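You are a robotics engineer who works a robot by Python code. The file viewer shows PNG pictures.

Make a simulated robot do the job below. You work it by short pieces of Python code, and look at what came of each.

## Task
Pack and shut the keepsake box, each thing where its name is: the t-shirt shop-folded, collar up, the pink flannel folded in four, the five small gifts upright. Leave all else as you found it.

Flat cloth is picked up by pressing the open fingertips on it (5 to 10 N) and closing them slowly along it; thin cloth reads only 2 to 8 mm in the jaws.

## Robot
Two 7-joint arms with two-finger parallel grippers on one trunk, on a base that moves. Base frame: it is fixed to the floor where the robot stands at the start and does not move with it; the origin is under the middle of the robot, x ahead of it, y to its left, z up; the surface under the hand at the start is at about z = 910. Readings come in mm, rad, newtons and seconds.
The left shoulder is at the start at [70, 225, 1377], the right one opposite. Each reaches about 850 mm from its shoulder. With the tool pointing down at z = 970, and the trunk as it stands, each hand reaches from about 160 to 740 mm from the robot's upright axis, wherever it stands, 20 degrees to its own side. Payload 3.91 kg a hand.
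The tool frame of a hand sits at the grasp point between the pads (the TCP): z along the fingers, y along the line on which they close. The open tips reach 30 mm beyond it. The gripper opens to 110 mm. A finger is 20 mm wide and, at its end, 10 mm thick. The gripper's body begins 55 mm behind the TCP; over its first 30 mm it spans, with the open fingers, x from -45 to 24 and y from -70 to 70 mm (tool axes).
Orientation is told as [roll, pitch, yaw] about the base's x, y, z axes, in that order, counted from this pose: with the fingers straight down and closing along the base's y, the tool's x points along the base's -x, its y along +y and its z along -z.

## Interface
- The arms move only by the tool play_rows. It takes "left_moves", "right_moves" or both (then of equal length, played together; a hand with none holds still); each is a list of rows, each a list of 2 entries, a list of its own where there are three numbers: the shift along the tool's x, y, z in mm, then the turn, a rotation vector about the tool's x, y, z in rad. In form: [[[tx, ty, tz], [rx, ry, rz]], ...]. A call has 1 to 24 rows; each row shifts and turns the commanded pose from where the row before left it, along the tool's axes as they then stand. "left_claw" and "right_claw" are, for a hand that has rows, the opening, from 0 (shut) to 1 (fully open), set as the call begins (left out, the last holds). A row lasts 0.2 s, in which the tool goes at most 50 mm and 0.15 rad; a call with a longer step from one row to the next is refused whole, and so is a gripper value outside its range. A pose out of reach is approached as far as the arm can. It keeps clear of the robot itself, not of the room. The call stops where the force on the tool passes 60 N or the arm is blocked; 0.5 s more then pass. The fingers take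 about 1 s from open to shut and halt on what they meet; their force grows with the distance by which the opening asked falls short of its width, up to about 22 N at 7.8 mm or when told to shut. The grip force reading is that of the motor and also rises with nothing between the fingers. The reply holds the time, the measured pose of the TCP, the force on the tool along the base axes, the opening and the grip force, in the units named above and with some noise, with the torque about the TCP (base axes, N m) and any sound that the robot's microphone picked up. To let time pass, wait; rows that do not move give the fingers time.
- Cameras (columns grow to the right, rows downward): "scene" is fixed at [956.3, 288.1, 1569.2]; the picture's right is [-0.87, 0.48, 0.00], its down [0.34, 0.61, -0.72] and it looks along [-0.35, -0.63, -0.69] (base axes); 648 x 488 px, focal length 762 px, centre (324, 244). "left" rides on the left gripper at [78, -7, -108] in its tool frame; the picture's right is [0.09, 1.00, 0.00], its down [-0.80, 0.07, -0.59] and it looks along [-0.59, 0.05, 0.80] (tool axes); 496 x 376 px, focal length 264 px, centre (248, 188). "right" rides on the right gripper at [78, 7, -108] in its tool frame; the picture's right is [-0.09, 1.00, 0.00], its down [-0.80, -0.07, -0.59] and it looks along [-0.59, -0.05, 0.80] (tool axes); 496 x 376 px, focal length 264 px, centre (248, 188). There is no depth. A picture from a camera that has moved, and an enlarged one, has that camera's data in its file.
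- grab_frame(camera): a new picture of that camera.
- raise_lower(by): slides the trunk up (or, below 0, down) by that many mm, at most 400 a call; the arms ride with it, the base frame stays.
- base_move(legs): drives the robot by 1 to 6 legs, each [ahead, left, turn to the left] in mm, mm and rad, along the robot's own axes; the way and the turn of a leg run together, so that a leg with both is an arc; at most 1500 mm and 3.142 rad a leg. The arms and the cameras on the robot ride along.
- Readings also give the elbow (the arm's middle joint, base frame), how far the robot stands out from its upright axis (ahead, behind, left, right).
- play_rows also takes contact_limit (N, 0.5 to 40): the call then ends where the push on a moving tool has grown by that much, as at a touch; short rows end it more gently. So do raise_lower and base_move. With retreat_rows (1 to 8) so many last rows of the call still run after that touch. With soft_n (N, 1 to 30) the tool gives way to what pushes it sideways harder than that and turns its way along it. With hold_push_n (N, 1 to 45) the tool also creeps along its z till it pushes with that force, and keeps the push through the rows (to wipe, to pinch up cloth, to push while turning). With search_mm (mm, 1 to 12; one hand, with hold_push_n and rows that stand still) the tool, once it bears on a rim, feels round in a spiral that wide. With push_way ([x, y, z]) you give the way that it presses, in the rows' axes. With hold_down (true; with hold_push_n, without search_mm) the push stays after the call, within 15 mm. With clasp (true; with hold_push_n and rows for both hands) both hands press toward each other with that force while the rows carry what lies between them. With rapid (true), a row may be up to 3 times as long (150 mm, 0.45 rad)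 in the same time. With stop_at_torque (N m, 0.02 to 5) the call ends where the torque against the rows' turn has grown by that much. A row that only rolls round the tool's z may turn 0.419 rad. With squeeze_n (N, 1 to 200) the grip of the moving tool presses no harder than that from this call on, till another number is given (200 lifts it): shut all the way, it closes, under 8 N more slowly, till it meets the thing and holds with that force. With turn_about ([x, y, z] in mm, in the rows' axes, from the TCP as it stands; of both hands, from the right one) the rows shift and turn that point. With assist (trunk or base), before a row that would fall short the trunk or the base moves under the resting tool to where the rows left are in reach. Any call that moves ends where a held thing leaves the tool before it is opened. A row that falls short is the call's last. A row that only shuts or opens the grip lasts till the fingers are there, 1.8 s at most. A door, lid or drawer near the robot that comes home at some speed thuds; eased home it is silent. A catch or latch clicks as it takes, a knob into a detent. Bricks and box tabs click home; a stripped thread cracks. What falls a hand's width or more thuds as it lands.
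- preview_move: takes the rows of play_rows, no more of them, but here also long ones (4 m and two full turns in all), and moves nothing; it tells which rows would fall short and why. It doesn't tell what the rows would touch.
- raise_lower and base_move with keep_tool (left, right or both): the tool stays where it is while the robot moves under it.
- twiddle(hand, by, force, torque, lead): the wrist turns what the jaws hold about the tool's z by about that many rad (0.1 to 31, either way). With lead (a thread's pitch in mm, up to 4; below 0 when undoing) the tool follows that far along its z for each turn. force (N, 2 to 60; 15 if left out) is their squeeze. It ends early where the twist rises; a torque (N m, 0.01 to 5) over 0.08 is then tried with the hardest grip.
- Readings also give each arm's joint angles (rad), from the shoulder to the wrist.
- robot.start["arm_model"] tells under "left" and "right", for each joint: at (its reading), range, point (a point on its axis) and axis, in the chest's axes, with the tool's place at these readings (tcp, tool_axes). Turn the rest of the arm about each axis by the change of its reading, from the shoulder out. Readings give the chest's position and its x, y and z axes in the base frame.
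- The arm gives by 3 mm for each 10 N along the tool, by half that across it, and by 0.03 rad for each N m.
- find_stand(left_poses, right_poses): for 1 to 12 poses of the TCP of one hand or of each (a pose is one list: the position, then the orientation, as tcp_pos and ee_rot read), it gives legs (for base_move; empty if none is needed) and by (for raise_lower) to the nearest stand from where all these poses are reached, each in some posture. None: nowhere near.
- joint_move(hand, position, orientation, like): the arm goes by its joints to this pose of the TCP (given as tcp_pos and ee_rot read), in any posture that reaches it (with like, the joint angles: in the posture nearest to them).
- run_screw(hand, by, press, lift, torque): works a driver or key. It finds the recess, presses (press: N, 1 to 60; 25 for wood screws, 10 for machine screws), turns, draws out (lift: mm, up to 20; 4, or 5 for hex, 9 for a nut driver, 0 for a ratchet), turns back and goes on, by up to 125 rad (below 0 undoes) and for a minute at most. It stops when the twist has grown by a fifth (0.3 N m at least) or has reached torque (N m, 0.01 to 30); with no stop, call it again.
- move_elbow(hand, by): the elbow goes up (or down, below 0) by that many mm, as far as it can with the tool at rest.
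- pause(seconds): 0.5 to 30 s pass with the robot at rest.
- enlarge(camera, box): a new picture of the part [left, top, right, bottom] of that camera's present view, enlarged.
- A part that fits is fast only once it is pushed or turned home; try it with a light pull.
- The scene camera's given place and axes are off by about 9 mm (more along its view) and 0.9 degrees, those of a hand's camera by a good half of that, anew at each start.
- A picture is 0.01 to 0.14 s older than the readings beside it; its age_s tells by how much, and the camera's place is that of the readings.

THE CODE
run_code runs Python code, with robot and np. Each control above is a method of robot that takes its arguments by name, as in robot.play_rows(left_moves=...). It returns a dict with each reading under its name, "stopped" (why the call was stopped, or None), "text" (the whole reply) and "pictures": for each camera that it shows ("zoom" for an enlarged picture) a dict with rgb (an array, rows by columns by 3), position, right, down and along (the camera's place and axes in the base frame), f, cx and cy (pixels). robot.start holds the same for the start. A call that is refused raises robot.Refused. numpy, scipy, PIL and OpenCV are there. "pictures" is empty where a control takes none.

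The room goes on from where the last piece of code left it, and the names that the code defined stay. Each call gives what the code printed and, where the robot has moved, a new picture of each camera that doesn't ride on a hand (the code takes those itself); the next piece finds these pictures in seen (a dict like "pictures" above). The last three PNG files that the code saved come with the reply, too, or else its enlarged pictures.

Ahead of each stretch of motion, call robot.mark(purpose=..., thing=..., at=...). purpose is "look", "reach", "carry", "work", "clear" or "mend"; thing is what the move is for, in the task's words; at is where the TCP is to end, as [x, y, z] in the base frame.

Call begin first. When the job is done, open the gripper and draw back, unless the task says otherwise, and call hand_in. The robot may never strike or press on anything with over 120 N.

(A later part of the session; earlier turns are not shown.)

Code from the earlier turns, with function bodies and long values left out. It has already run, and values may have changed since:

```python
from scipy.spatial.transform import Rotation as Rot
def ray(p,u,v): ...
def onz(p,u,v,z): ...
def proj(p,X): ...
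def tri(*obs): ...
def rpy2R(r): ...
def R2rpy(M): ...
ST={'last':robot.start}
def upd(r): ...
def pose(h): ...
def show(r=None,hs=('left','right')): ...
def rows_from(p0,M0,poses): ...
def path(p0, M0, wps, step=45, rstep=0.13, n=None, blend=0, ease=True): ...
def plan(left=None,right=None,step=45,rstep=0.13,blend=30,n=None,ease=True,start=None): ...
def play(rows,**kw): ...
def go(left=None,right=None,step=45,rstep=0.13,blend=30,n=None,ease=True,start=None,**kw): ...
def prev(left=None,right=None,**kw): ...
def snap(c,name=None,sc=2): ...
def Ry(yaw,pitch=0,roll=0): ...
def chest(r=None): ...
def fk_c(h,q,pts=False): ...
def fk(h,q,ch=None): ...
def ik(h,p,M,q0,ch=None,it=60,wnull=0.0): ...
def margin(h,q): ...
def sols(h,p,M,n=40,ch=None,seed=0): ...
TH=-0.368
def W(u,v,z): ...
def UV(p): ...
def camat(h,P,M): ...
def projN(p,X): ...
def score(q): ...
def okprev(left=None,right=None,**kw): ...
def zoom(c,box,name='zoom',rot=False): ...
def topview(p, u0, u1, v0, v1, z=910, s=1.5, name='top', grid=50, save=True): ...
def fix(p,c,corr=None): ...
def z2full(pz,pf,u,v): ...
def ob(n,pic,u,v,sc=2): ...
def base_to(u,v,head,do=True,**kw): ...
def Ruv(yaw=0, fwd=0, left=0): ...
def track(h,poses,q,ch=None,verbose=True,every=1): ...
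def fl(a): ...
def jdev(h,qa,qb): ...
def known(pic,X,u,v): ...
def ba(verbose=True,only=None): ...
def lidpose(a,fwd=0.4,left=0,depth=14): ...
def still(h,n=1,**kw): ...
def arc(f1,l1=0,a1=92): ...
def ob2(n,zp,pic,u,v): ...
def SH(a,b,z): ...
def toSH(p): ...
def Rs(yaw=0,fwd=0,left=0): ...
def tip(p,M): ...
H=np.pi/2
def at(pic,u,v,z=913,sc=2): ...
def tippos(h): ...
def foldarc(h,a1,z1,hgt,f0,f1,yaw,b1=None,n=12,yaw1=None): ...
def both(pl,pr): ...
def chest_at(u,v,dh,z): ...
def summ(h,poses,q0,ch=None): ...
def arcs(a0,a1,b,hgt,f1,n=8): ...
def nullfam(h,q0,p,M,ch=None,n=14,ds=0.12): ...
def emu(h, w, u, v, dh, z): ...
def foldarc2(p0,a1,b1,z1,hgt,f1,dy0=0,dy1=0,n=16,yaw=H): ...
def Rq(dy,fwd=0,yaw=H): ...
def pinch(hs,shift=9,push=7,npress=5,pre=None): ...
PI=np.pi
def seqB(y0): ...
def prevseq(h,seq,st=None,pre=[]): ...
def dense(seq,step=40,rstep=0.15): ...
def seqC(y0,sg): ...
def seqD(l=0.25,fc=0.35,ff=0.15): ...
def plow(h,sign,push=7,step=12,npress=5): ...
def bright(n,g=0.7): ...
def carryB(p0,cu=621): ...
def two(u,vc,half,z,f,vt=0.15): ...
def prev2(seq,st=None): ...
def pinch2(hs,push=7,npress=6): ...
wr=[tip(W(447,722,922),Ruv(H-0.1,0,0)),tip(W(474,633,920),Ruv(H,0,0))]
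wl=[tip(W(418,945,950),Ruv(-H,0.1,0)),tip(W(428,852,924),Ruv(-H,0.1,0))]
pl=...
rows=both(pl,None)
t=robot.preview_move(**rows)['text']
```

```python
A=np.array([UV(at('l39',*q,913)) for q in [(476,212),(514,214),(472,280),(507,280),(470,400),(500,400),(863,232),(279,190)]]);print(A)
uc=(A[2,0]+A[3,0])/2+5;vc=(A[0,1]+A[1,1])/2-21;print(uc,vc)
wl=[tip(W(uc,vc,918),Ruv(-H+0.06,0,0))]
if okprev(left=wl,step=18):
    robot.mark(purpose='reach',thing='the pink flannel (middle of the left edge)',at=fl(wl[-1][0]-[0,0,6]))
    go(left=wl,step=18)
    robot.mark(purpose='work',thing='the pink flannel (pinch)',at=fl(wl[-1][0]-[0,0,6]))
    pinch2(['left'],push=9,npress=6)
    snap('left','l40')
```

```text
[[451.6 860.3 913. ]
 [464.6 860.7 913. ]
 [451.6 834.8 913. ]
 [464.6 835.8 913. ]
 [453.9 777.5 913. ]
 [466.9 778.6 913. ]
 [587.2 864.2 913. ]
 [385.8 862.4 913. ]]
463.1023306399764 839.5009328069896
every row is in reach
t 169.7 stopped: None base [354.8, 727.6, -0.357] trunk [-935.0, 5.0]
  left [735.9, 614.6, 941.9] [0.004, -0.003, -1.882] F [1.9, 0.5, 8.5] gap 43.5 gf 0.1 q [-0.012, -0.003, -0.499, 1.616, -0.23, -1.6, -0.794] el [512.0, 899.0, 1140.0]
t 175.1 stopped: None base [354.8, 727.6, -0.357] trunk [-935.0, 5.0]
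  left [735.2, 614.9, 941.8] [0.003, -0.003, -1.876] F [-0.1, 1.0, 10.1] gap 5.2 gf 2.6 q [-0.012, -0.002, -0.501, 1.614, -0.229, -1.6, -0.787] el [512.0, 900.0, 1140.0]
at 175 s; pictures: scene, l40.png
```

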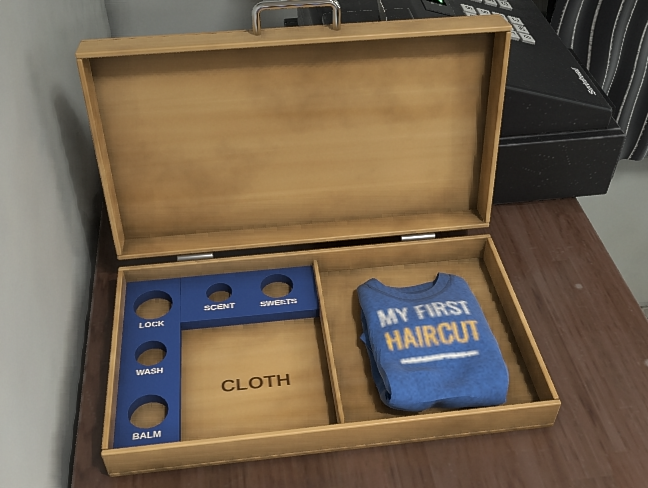

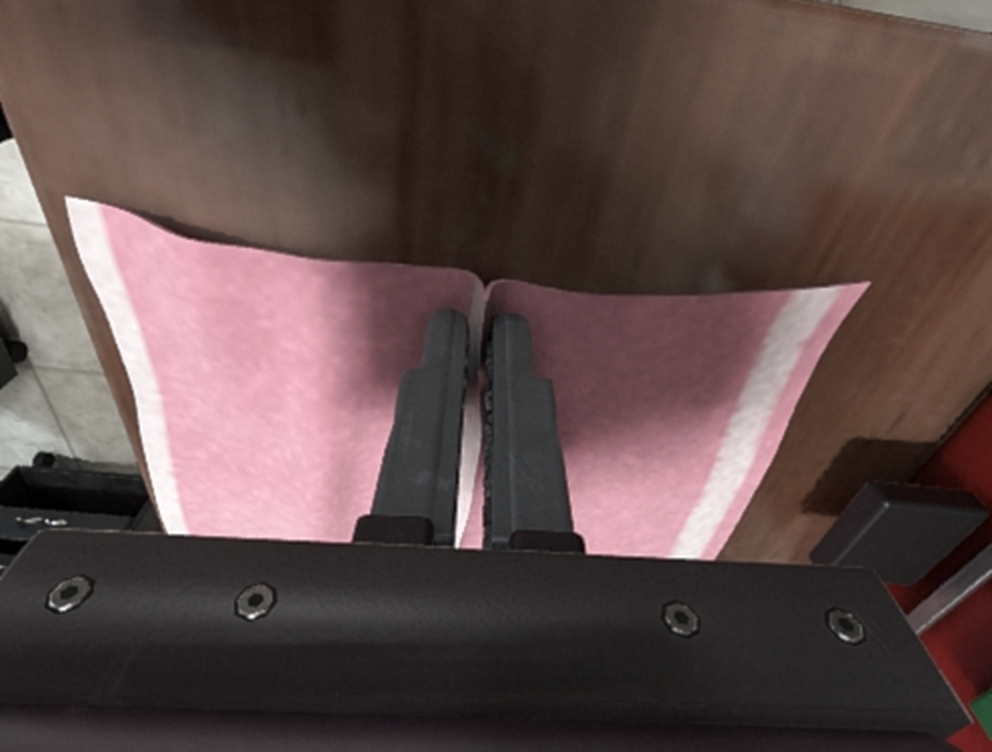

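```python
print([UV(at('l40',*q,913)) for q in [(65,197),(870,282)]],UV(tippos('left')),UV(tippos('right')))
def two2(st,x,y,half,z,f):
    u,v,dh=st[:3];c,s=np.cos(dh),np.sin(dh);Rz=Rot.from_euler('z',dh).as_matrix()
    g=lambda yy:W(u+x*c-yy*s,v+x*s+yy*c,z)
    return tip(g(y+half),Rz@Ruv(-H,f,0)),tip(g(y-half),Rz@Ruv(H,f,0))
st=(86,330,0.3,1440)
lay=lambda st:[two2(st,x,0,104,z,f) for x,z,f in [(560,1045,.3),(610,1030,.25),(612,1008,.3),(570,990,.45),(530,960,.6),(505,928,.75)]]
print(prev2(lay(st),st))
wl=[tip(W(466,840,950),Ruv(-H,0.05,0)),tip(W(505,850,1050),Ruv(-H,0.3,0))];wr=[tip(W(474,633,950),Ruv(H,0.05,0)),tip(W(505,642,1050),Ruv(H,0.3,0))]
if okprev(left=wl,right=wr,step=22):
    r=still('left',3,left_claw=0,squeeze_n=200);show(hs=['left'])
    robot.mark(purpose='work',thing='the pink flannel (lift it doubled)',at=fl(wr[-1][0]))
    go(left=wl,right=wr,step=22,blend=15);show()
    snap('left','l41');snap('right','r41')
```

```text
[array([364.6, 864.7, 913. ]), array([565.6, 872. , 913. ])] [464.9 838.1 911.8] [472.7 631.5 916.2]
every row is in reach
every row is in reach
t 175.8 stopped: None base [354.7, 727.6, -0.357] trunk [-935.0, 5.0]
  left [735.3, 614.9, 941.8] [0.003, -0.003, -1.876] F [-0.2, 1.2, 10.0] gap 5.2 gf 2.7 q [-0.012, -0.002, -0.499, 1.614, -0.229, -1.6, -0.787] el [512.0, 899.0, 1140.0]
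t 178.6 stopped: None base [354.8, 727.6, -0.357] trunk [-935.0, 5.0]
  left [767.7, 616.0, 1075.1] [0.297, 0.0, -1.944] F [1.5, 1.1, 0.4] gap 2.5 gf 22.0 q [0.037, 0.119, -0.565, 2.0, -0.269, -1.719, -0.744] el [538.0, 928.0, 1142.0]
  right [694.7, 421.1, 1078.4] [-0.297, 0.005, 1.204] F [1.8, -0.5, -1.4] gap 2.5 gf 21.6 q [-0.171, -0.07, -0.012, 2.143, -0.635, -1.698, -0.955] el [323.0, 524.0, 1142.0]
at 179 s; pictures: scene, l41.png, r41.png
```

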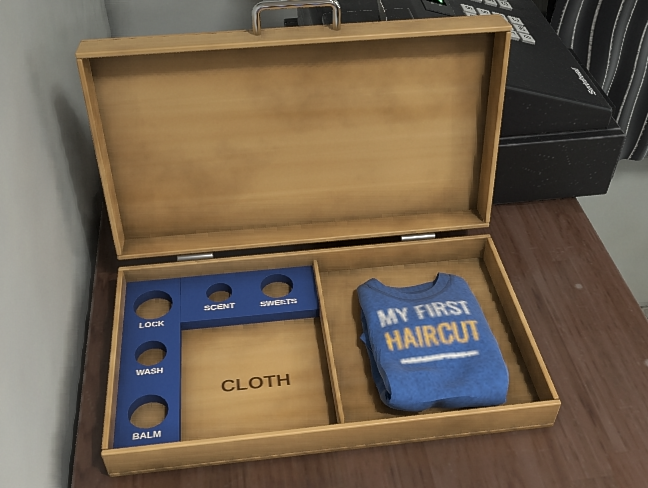

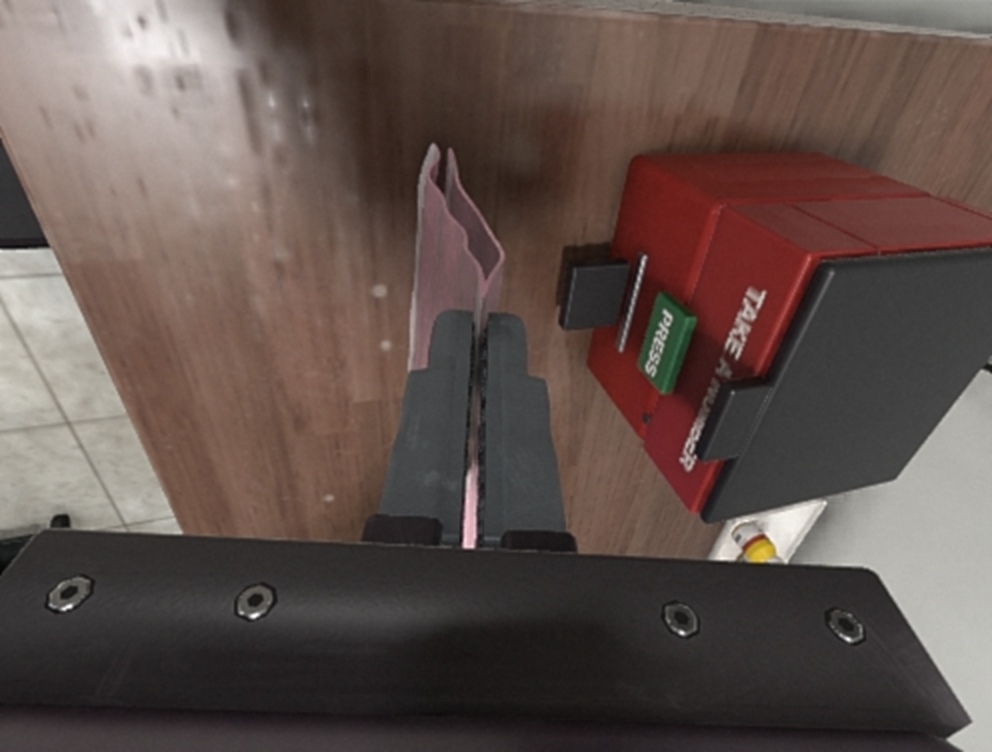

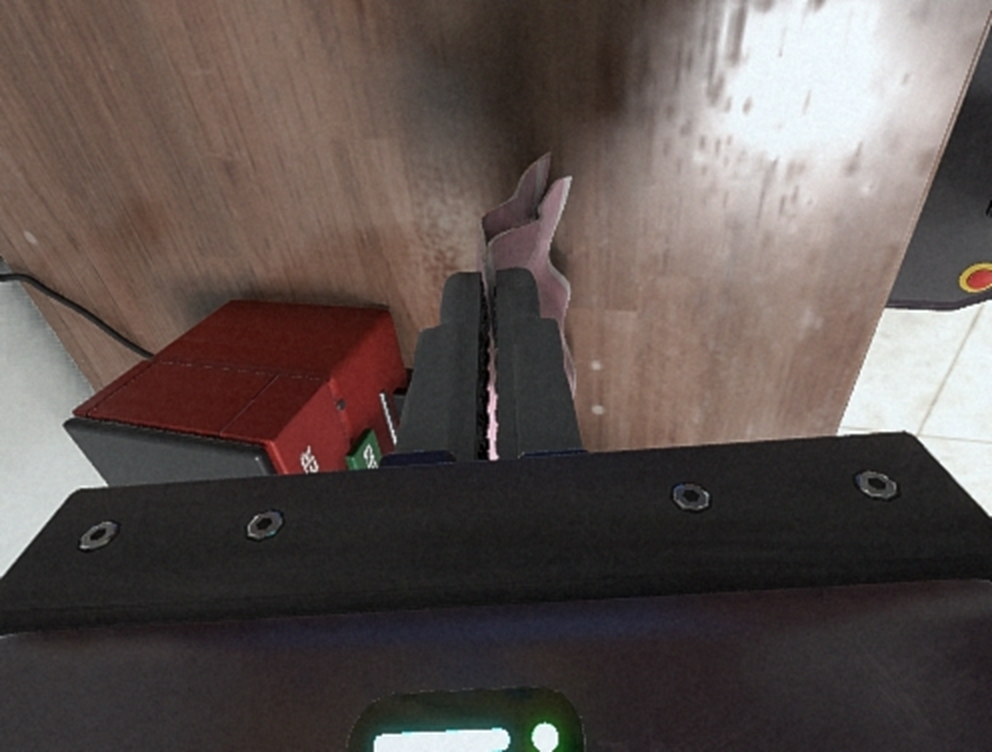

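```python
robot.mark(purpose='carry',thing='the pink flannel',at=fl(lay(st)[-1][1][0]))
r=base_to(86,330,TH+0.3);show()
def stand():
    x,y,h=ST['last']['robot x, y, heading'];b=UV([x,y,0]);return (b[0],b[1],h-TH,ST['last']['chest position'][2])
st=stand();FST=st
seq=[two2(st,x,y,104,z,f) for x,y,z,f in [(520,-25,1050,.3),(605,0,1035,.28),(615,0,1014,.3),(588,0,1000,.4),(548,0,976,.55),(518,0,946,.68),(503,0,924,.75)]]
wl=[s[0] for s in seq];wr=[s[1] for s in seq]
if not r['stopped'] and okprev(left=wl[:3],right=wr[:3],step=30,blend=10):
    go(left=wl[:3],right=wr[:3],step=30,blend=10)
    if okprev(left=wl[3:],right=wr[3:],step=14,blend=10):
        robot.mark(purpose='work',thing='the pink flannel (lay it down in half)',at=fl(wr[-1][0]))
        go(left=wl[3:],right=wr[3:],step=14,blend=10);show()
    snap('left','l42');snap('right','r42')
```

```text
leg [-57.49447831052021, -475.01496202613015, 0.289]
base uv [ 85.2 323.8   0. ] 0.303
t 182.2 stopped: None base [196.0, 271.5, -0.065] trunk [-935.0, 5.0]
  left [625.9, 286.1, 1074.4] [0.297, 0.0, -1.649] F [0.1, 2.1, 0.3] gap 2.5 gf 22.6 q [0.037, 0.12, -0.567, 1.998, -0.269, -1.716, -0.742] el [315.0, 516.0, 1142.0]
  right [612.5, 78.3, 1078.6] [-0.297, 0.005, 1.499] F [1.4, -0.2, 0.6] gap 2.5 gf 22.4 q [-0.171, -0.07, -0.012, 2.143, -0.635, -1.696, -0.953] el [227.0, 67.0, 1142.0]
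every row is in reach
every row is in reach
t 188.0 stopped: None base [195.9, 271.3, -0.065] trunk [-935.0, 5.0]
  left [684.2, 343.9, 947.0] [0.747, -0.002, -1.63] F [-0.1, 2.2, 0.7] gap 2.5 gf 21.9 q [0.166, 0.536, -1.052, 1.696, 0.457, -0.916, -0.826] el [348.0, 627.0, 1179.0]
  right [671.3, 135.1, 945.8] [-0.756, 0.005, 1.506] F [2.2, -1.0, 1.3] gap 2.5 gf 21.8 q [0.279, 0.606, -1.194, 1.696, 0.426, -0.937, -0.67] el [324.0, -117.0, 1195.0]
at 188 s; pictures: scene, l42.png, r42.png
```

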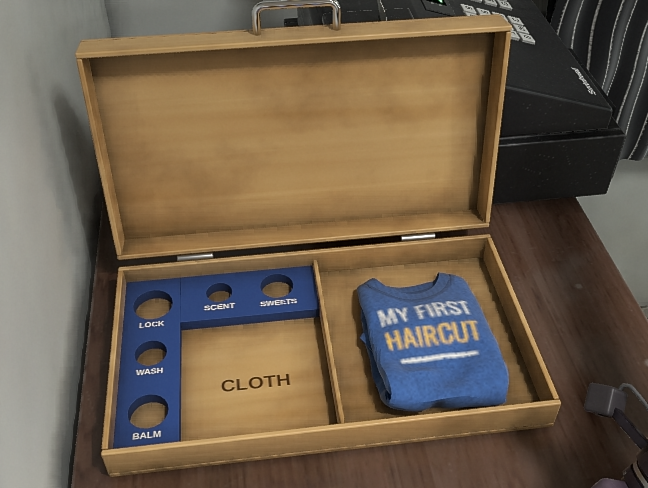

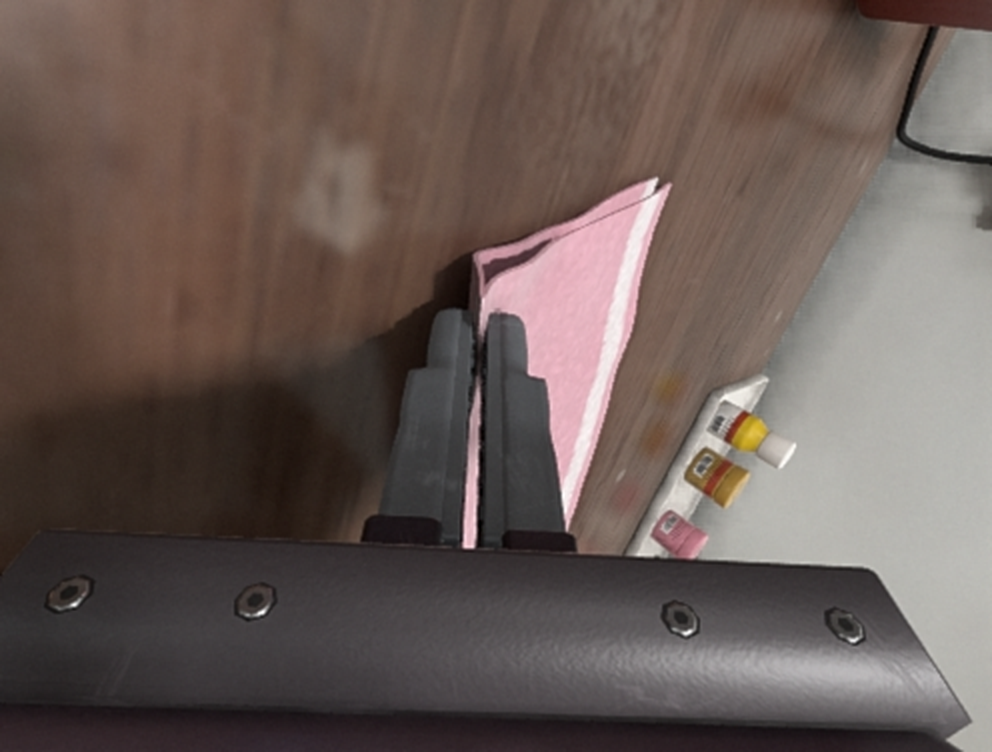

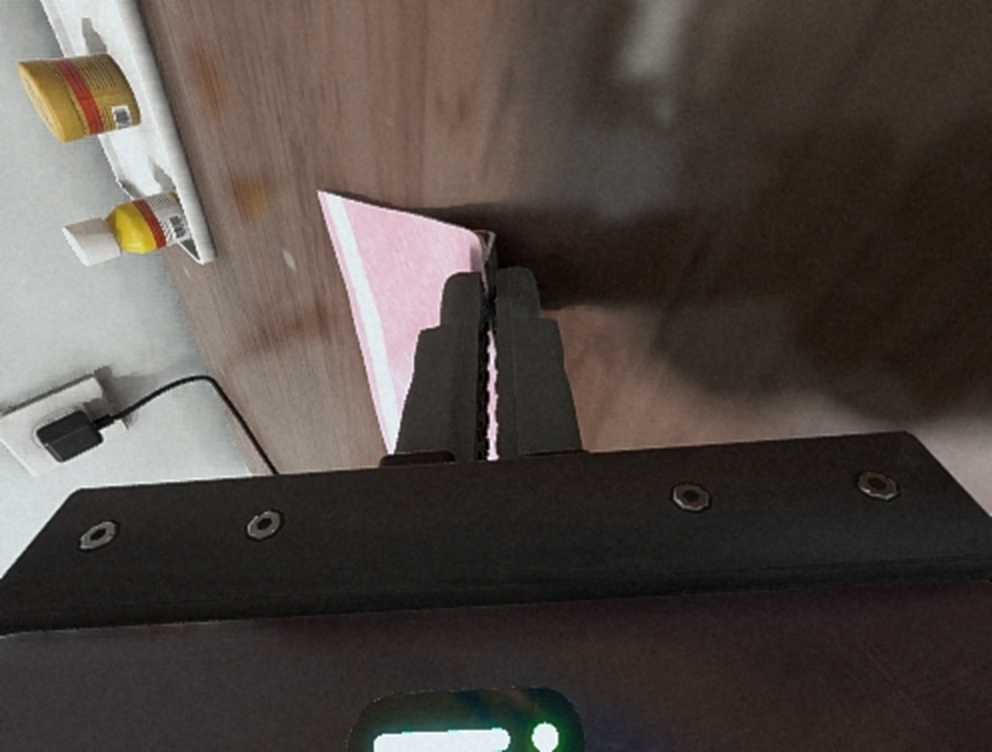

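```python
def RF(x,y,z,st=None):
    u,v,dh=(st or FST)[:3];c,s=np.cos(dh),np.sin(dh);return W(u+x*c-y*s,v+x*s+y*c,z)
def toRF(p,st=None):
    u,v,dh=(st or FST)[:3];c,s=np.cos(dh),np.sin(dh);q=UV(p);d=q[:2]-[u,v];return np.array([d[0]*c+d[1]*s,-d[0]*s+d[1]*c,q[2]])
def Rr(yaw=0,fwd=0,left=0,st=None): return Rot.from_euler('z',(st or FST)[2]).as_matrix()@Ruv(yaw,fwd,left)
rel=[two2(FST,x,0,104,z,f) for x,z,f in [(502,927,.75),(499,929,.75),(494,931,.75),(486,934,.73),(476,942,.7),(468,962,.62)]]
pl0=[s[0] for s in rel];pr0=[s[1] for s in rel]
for y0 in (0,PI):
    wl=[tip(RF(460,140,1010),Rr(-H,0.45)),tip(RF(450,250,1050),Rr(-H,0.35,-0.1))]
    wr=[tip(RF(485,-85,995),Rr(H+(y0-H)*0.3,0.4)),tip(RF(541,0,985),Rr(y0,0.0))]
    n=max(len(path(*pl0[-1],wl,blend=20)),len(path(*pr0[-1],wr,blend=20)))
    pl=pl0+path(*pl0[-1],wl,blend=20,n=n);pr=pr0+path(*pr0[-1],wr,blend=20,n=n)
    print(len(pl),robot.preview_move(**both(pl,pr))['text'])
    nxt=[tip(RF(541,0,913),Rr(y0)),tip(RF(550,-10,1000),Rr(y0,0.05)),tip(RF(580,-60,1070),Rr(y0,0.15)),tip(W(790,200,1075),Ruv(y0,0.12)),tip(W(798,60,1040),Ruv(y0,0.05,-0.2)),tip(W(798,60,1010),Ruv(y0,0,-0.3)),tip(W(798,165,932),Ruv(y0,0,-0.45))]
    print('  ',robot.preview_move(**both(pl[1::2]+[pl[-1]]*7,pr[1::2]+nxt))['text'])
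```

```text
20 every row is in reach
   right hand would fall short: row 17 (row 17: the arm is stretched; short by 5.0 mm and 0.0 rad; the last pose is in reach with the trunk moved by -150.0 mm; with assist the robot looks for a place from which the rows are in reach)
20 every row is in reach
   right hand would fall short: row 17 (row 17: the arm is stretched; short by 6.0 mm and 0.0 rad; the last pose is in reach with the trunk moved by -150.0 mm; with assist the robot looks for a place from which the rows are in reach)
at 188 s; pictures: scene
```

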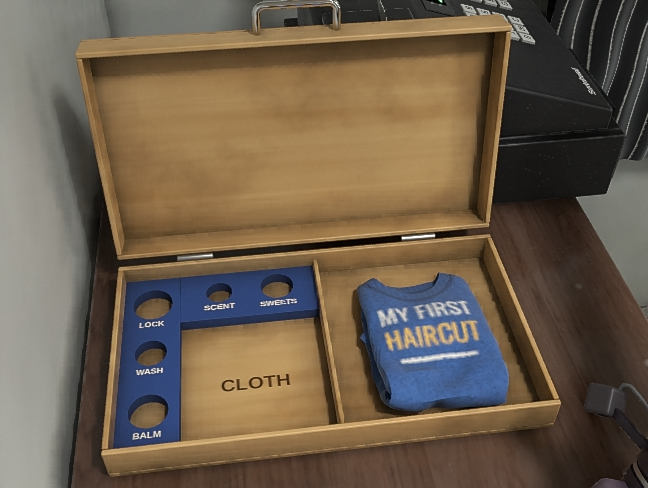

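```python
y0=0
wl=[tip(RF(460,140,1010),Rr(-H,0.45)),tip(RF(450,250,1050),Rr(-H,0.35,-0.1))]
wr=[tip(RF(485,-85,995),Rr(H+(y0-H)*0.3,0.4)),tip(RF(541,0,985),Rr(y0,0.0))]
n=max(len(path(*pl0[-1],wl,blend=20)),len(path(*pr0[-1],wr,blend=20)))
pl=pl0+path(*pl0[-1],wl,blend=20,n=n);pr=pr0+path(*pr0[-1],wr,blend=20,n=n)
robot.mark(purpose='clear',thing='the pink flannel',at=fl(pr0[-1][0]))
play(both(pl[:5],pr[:5]),left_claw=0.13,right_claw=0.13)
robot.mark(purpose='reach',thing='the pink flannel (centre of the strip)',at=fl(pr[-1][0]))
play(both(pl[5:],pr[5:]),right_claw=0.45);show()
snap('left','l43');snap('right','r43');
```

```text
t 196.2 stopped: None base [195.9, 271.3, -0.065] trunk [-935.0, 5.0]
  left [651.9, 495.6, 1077.7] [0.349, -0.096, -1.637] F [-0.3, 1.1, -0.6] gap 14.5 gf 0.0 q [-0.175, -0.162, 0.131, 2.155, 0.276, -1.628, -2.011] el [250.0, 449.0, 1144.0]
  right [735.6, 236.1, 1015.1] [0.005, 0.002, -0.063] F [0.7, 1.3, -0.2] gap 49.5 gf 0.1 q [1.234, 0.049, -1.545, 0.906, -1.36, -0.265, 2.391] el [540.0, 31.0, 1341.0]
at 196 s; pictures: scene, l43.png, r43.png
```

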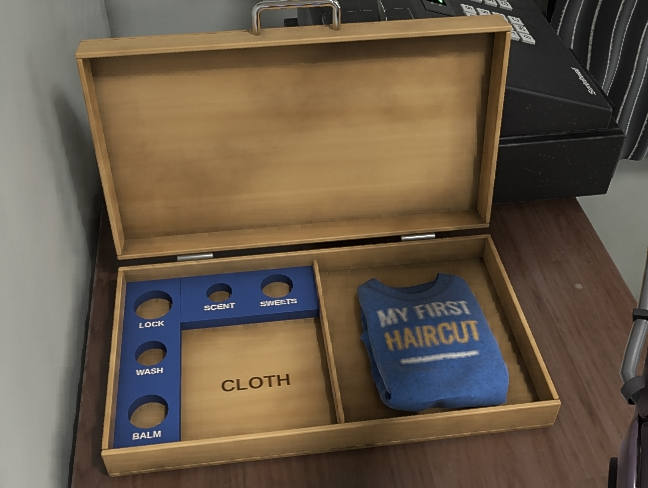

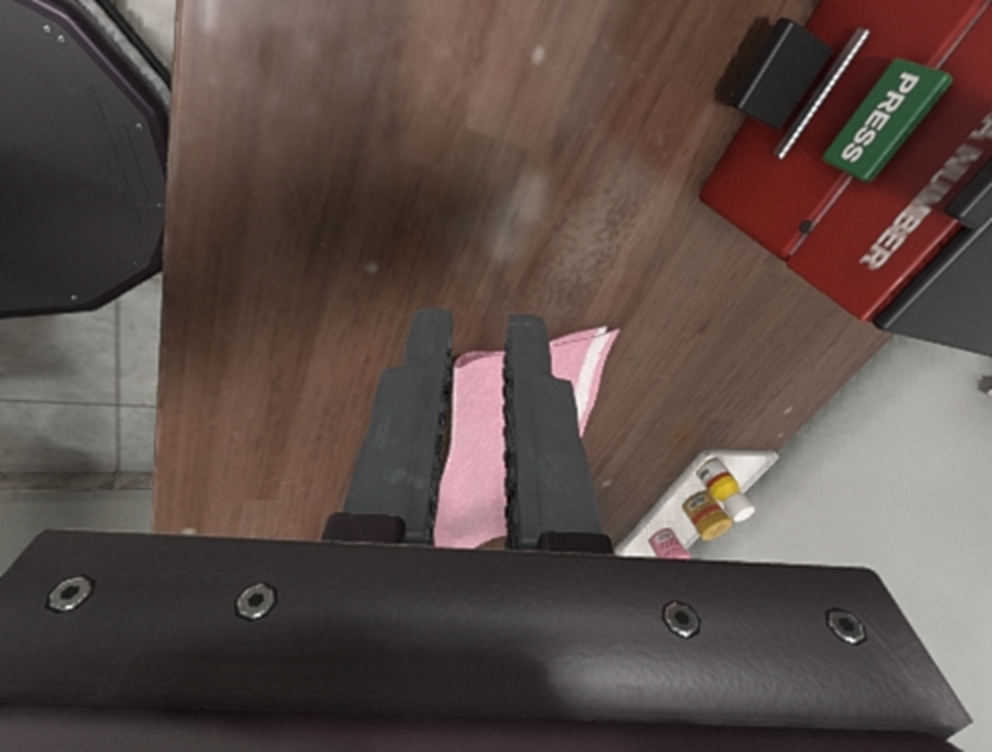

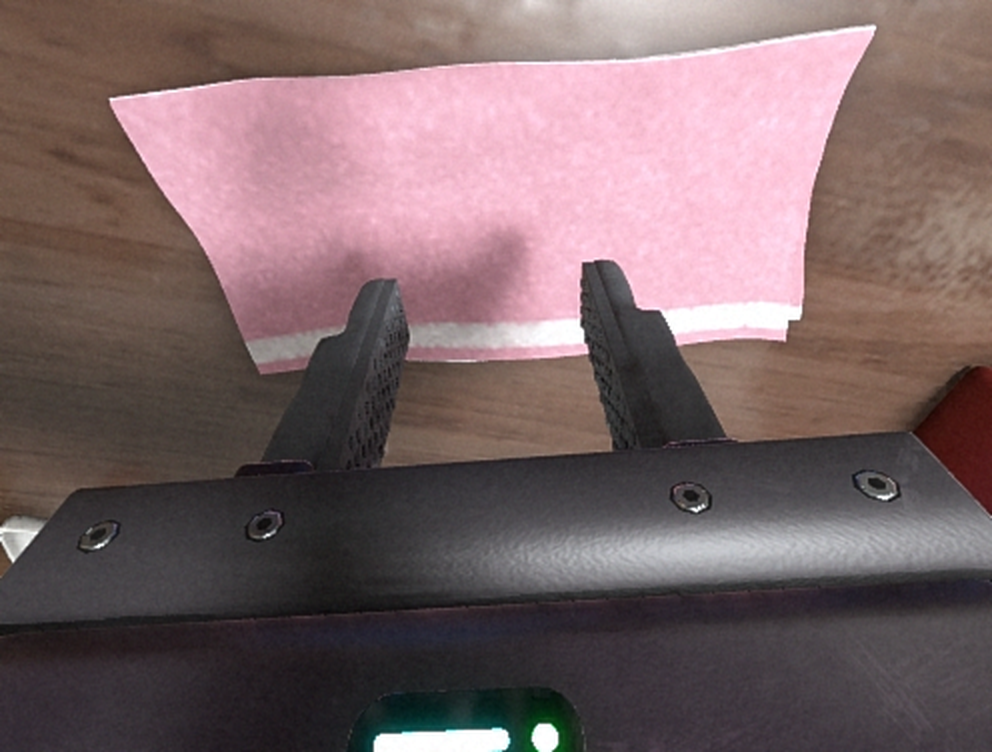

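```python
A=np.array([toRF(at('r43',*q,z)) for q,z in [((109,100),919),((875,26),919),((259,374),914),((786,341),914),((802,319),913),((490,62),919),((490,361),914),((200,240),915),((815,190),915)]]);print(A)
cx=(A[5,0]+A[6,0])/2;cy=(A[7,1]+A[8,1])/2;print(cx,cy)
for zt in (1440,1360,1300):
    nxt=[tip(RF(550,-10,1060),Rr(0,0.1)),tip(W(790,200,1075),Ruv(0,0.1)),tip(W(798,60,1040),Ruv(0,0.05,-0.2)),tip(W(798,60,1010),Ruv(0,0,-0.3)),tip(W(798,165,932),Ruv(0,0,-0.45))]
    print(zt,prevseq('right',nxt,FST[:3]+(zt,)))
print(prevseq('right',[tip(RF(cx,cy,913),Rr(0)),tip(RF(550,-10,1060),Rr(0,0.1))]))
```

```text
[[ 488.2 -125.5  919. ]
 [ 489.5  127.   919. ]
 [ 608.1 -118.7  914. ]
 [ 612.4  130.1  914. ]
 [ 601.7  135.1  913. ]
 [ 488.5    4.   919. ]
 [ 610.8   -7.6  914. ]
 [ 540.2 -118.1  915. ]
 [ 542.2  124.2  915. ]]
549.6798101043412 3.032514938744967
1440 right hand would fall short: row 5 (row 5: joint 3 at its end (1 is at the shoulder); short by 101.0 mm and 0.122 rad; the last pose is in reach with the trunk moved by -150.0 mm; with assist the robot looks for a place from which the rows are in reach)
1360 right hand would fall short: row 5 (row 5: joint 3 at its end (1 is at the shoulder); short by 48.0 mm and 0.052 rad; another posture of the arm reaches the last pose; with assist the robot looks for a place from which the rows are in reach)
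1300 right hand would fall short: row 5 (row 5: joint 3 at its end (1 is at the shoulder); short by 21.0 mm and 0.017 rad; another posture of the arm reaches the last pose; with assist the robot looks for a place from which the rows are in reach)
every row is in reach
at 196 s; pictures: scene
```

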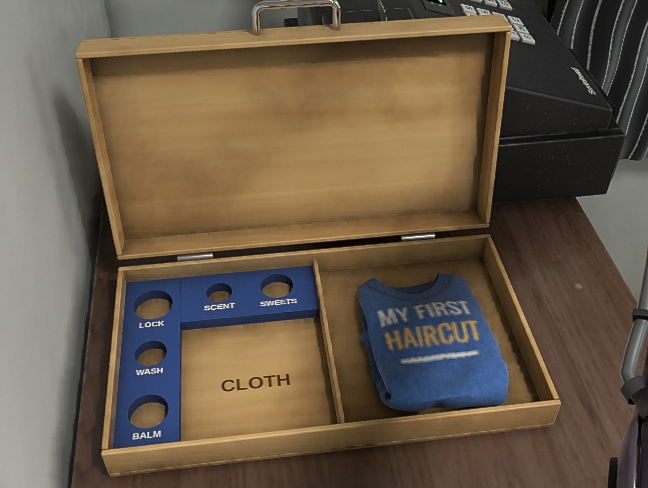

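```python
for zt in (1440,1360,1300):
  for f,l in [(0.15,-0.45),(0.15,-0.3),(0.25,-0.45),(0,-0.25)]:
    nxt=[tip(RF(550,-10,1060),Rr(0,f+0.05)),tip(W(790,200,1075),Ruv(0,f+0.05)),tip(W(798,60,1040),Ruv(0,f,-0.1)),tip(W(798,60,1010),Ruv(0,f,-0.15)),tip(W(798,120,975),Ruv(0,f,l*0.75)),tip(W(798,165,930),Ruv(0,f,l))]
    print(zt,f,l,prevseq('right',nxt,FST[:3]+(zt,))[:130])
```

```text
1440 0.15 -0.45 every row is in reach
1440 0.15 -0.3 every row is in reach
1440 0.25 -0.45 every row is in reach
1440 0 -0.25 right hand would fall short: row 6 (row 6: joint 3 at its end (1 is at the shoulder); short by 53.0 mm and 0.052 rad; another post
1360 0.15 -0.45 every row is in reach
1360 0.15 -0.3 every row is in reach
1360 0.25 -0.45 every row is in reach
1360 0 -0.25 every row is in reach
1300 0.15 -0.45 every row is in reach
1300 0.15 -0.3 every row is in reach
1300 0.25 -0.45 every row is in reach
1300 0 -0.25 every row is in reach
at 196 s; pictures: scene
```

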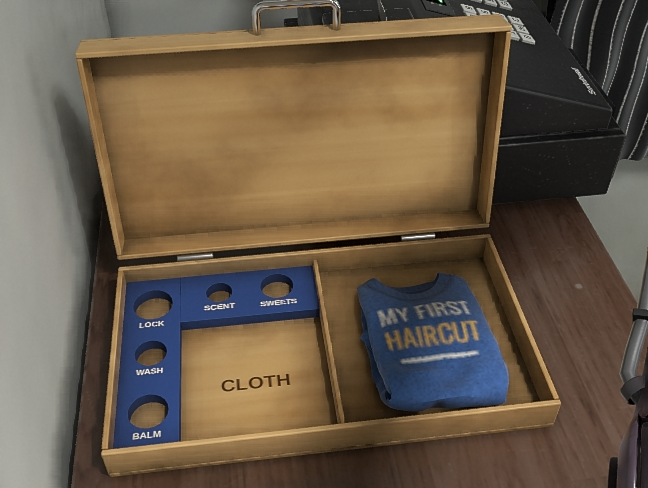

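```python
wr=[tip(RF(549,3.5,920),Rr(0,0.04))]
if okprev(right=wr,step=22):
    robot.mark(purpose='reach',thing='the pink flannel (centre of the strip)',at=fl(wr[-1][0]-[0,0,7]))
    go(right=wr,step=22)
    robot.mark(purpose='work',thing='the pink flannel (pinch)',at=fl(wr[-1][0]-[0,0,7]))
    pinch2(['right'],push=9,npress=6)
    snap('right','r44');snap('left','l44');zoom('right',[180,20,320,200],'z1')
```

```text
every row is in reach
t 198.9 stopped: None base [195.9, 271.3, -0.065] trunk [-935.0, 5.0]
  right [743.7, 239.8, 942.1] [-0.003, -0.038, -0.061] F [0.4, 0.1, 9.3] gap 49.5 gf 0.1 q [1.129, -0.073, -1.623, 0.635, -1.168, -0.271, 2.234] el [527.0, 68.0, 1312.0]
t 201.1 stopped: None base [195.9, 271.3, -0.065] trunk [-935.0, 5.0]
  right [743.5, 241.1, 942.4] [0.004, -0.04, -0.066] F [0.5, 1.2, 8.2] gap 6.2 gf 16.1 q [1.127, -0.065, -1.616, 0.649, -1.166, -0.274, 2.239] el [527.0, 66.0, 1311.0]
z1 (376, 496, 3)
at 201 s; pictures: scene, r44.png, l44.png, z1.png
```

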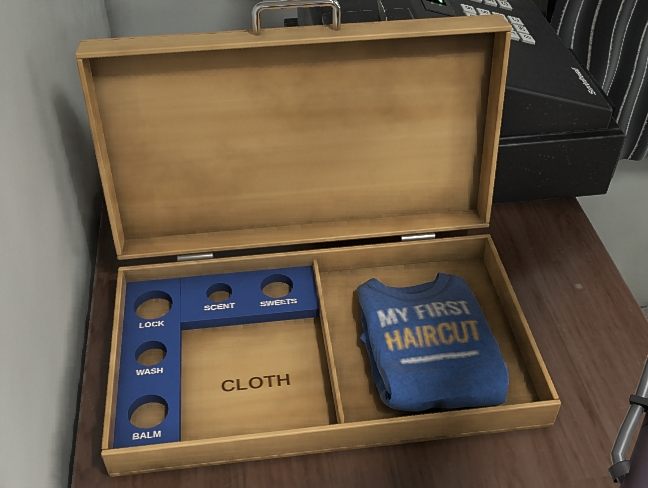

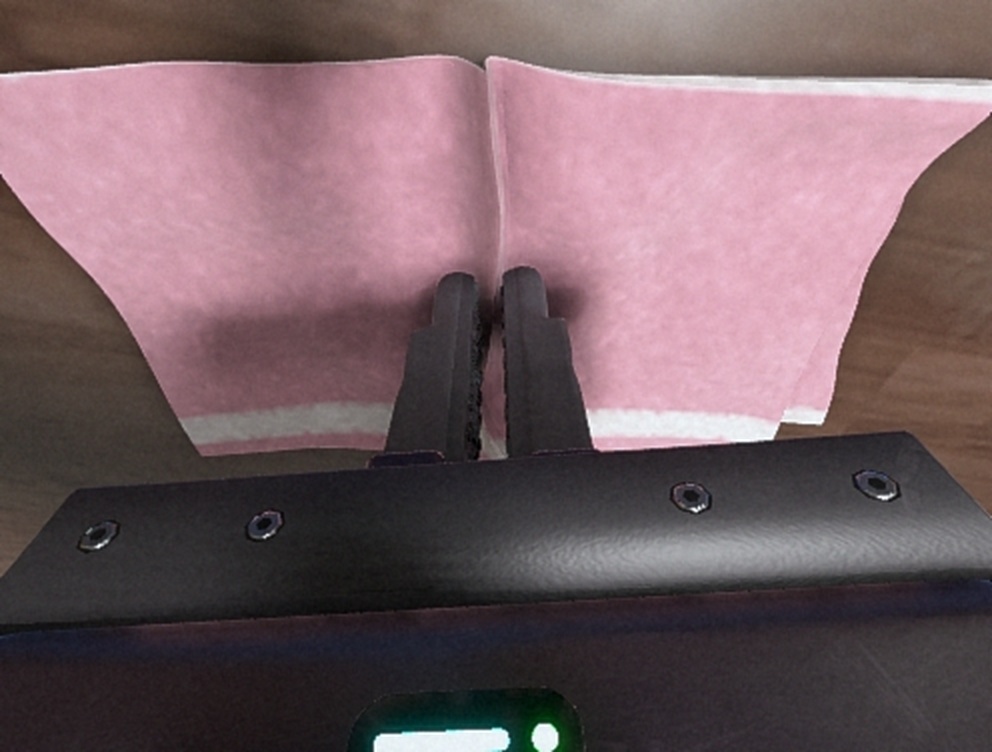

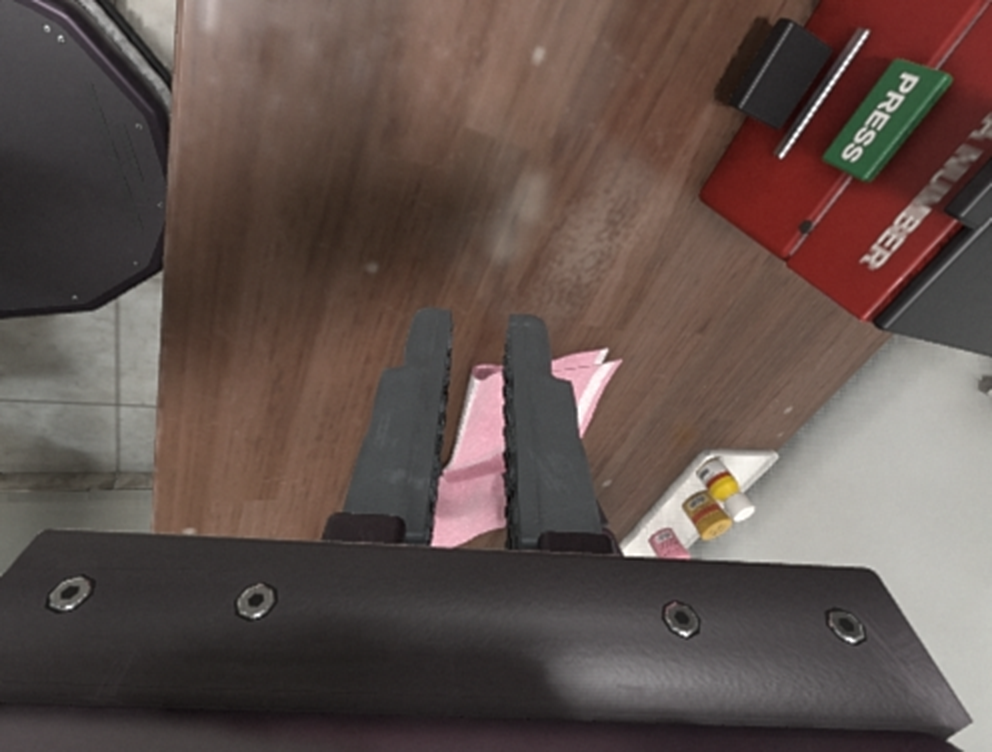

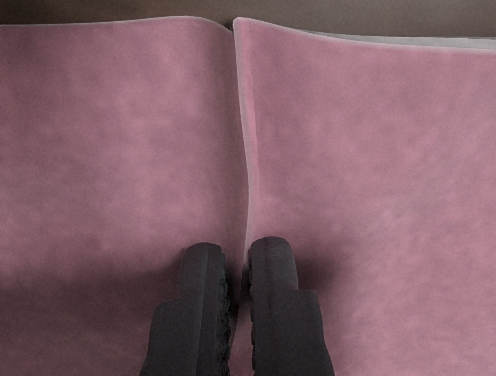

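```python
print(np.array([toRF(at('r44',*q,z)) for q,z in [((203,456),914),((775,440),914),((823,424),913)]]))
wr=[tip(RF(549,3.5,960),Rr(0,0.05)),tip(RF(552,0,1050),Rr(0,0.08))]
if okprev(right=wr,step=20):
    robot.mark(purpose='work',thing='the pink flannel (lift it folded in four)',at=fl(wr[-1][0]))
    go(right=wr,step=20,blend=10,right_claw=0,squeeze_n=200);show(hs=['right'])
    snap('right','r45');snap('left','l45');zoom('left',[170,130,370,280],'z1')
```

```text
[[ 602.  -103.3  914. ]
 [ 614.2   98.9  914. ]
 [ 608.9  114.3  913. ]]
every row is in reach
t 203.2 stopped: None base [195.9, 271.3, -0.065] trunk [-935.0, 5.0]
  right [743.7, 234.9, 1076.0] [-0.009, -0.082, -0.065] F [0.4, 2.8, -0.7] gap 5.0 gf 13.3 q [1.407, 0.11, -1.646, 1.121, -1.377, -0.183, 2.573] el [551.0, 11.0, 1388.0]
z1 (376, 496, 3)
at 204 s; pictures: scene, r45.png, l45.png, z1.png
```

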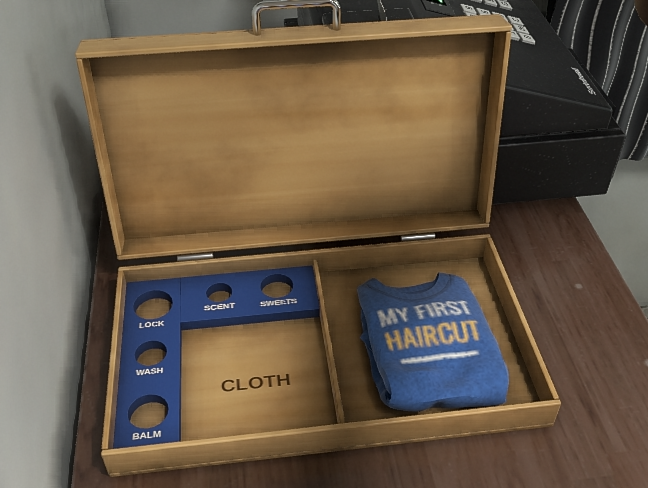

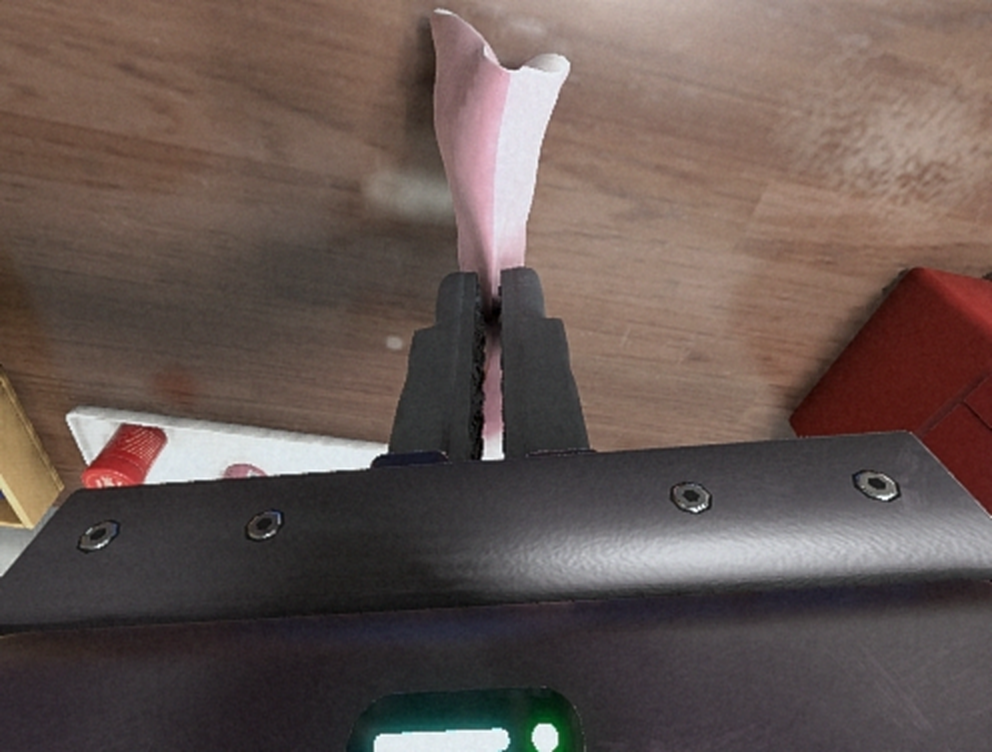

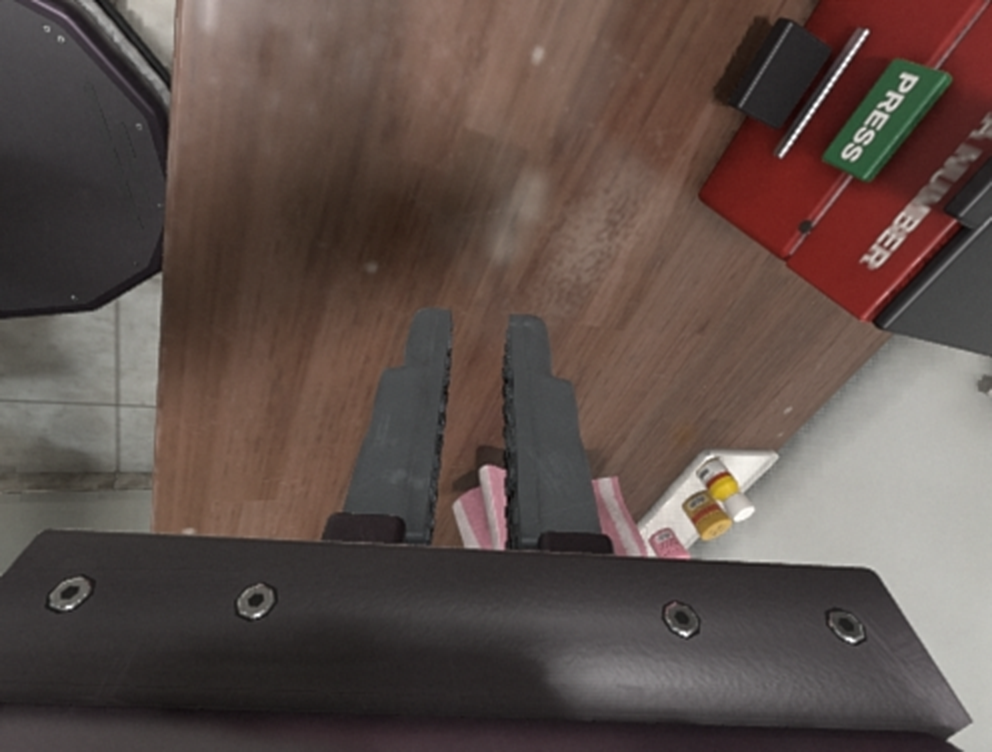

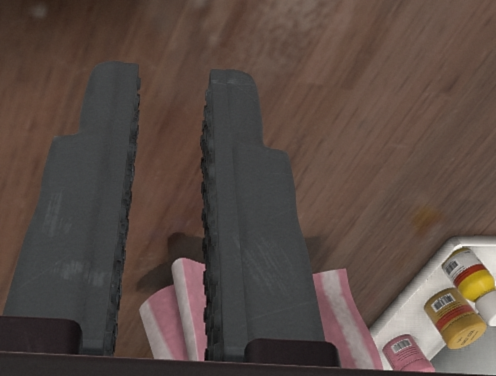

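```python
wr=[tip(W(700,290,1078),Ruv(0.1,0.12)),tip(W(790,130,1075),Ruv(0,0.13)),tip(W(796,75,1050),Ruv(0,0.12,-0.1))]
if okprev(right=wr,step=35):
    robot.mark(purpose='carry',thing='the pink flannel',at=fl(wr[-1][0]))
    go(right=wr,step=35,blend=30);show(hs=['right'])
    snap('right','r46');zoom('scene',[130,170,400,460],'z1');bright('z1');snap('scene','s46')
```

```text
every row is in reach
t 208.4 stopped: None base [195.9, 271.3, -0.065] trunk [-935.0, 5.0]
  right [769.0, -212.7, 1079.5] [-0.096, -0.117, -0.353] F [0.5, -0.1, 0.1] gap 5.0 gf 13.6 q [1.508, 0.78, -1.861, 0.913, -1.211, 0.026, 2.033] el [469.0, -168.0, 1422.0]
z1 (488, 648, 3)
at 209 s; pictures: scene, r46.png, z1.png, s46.png
```

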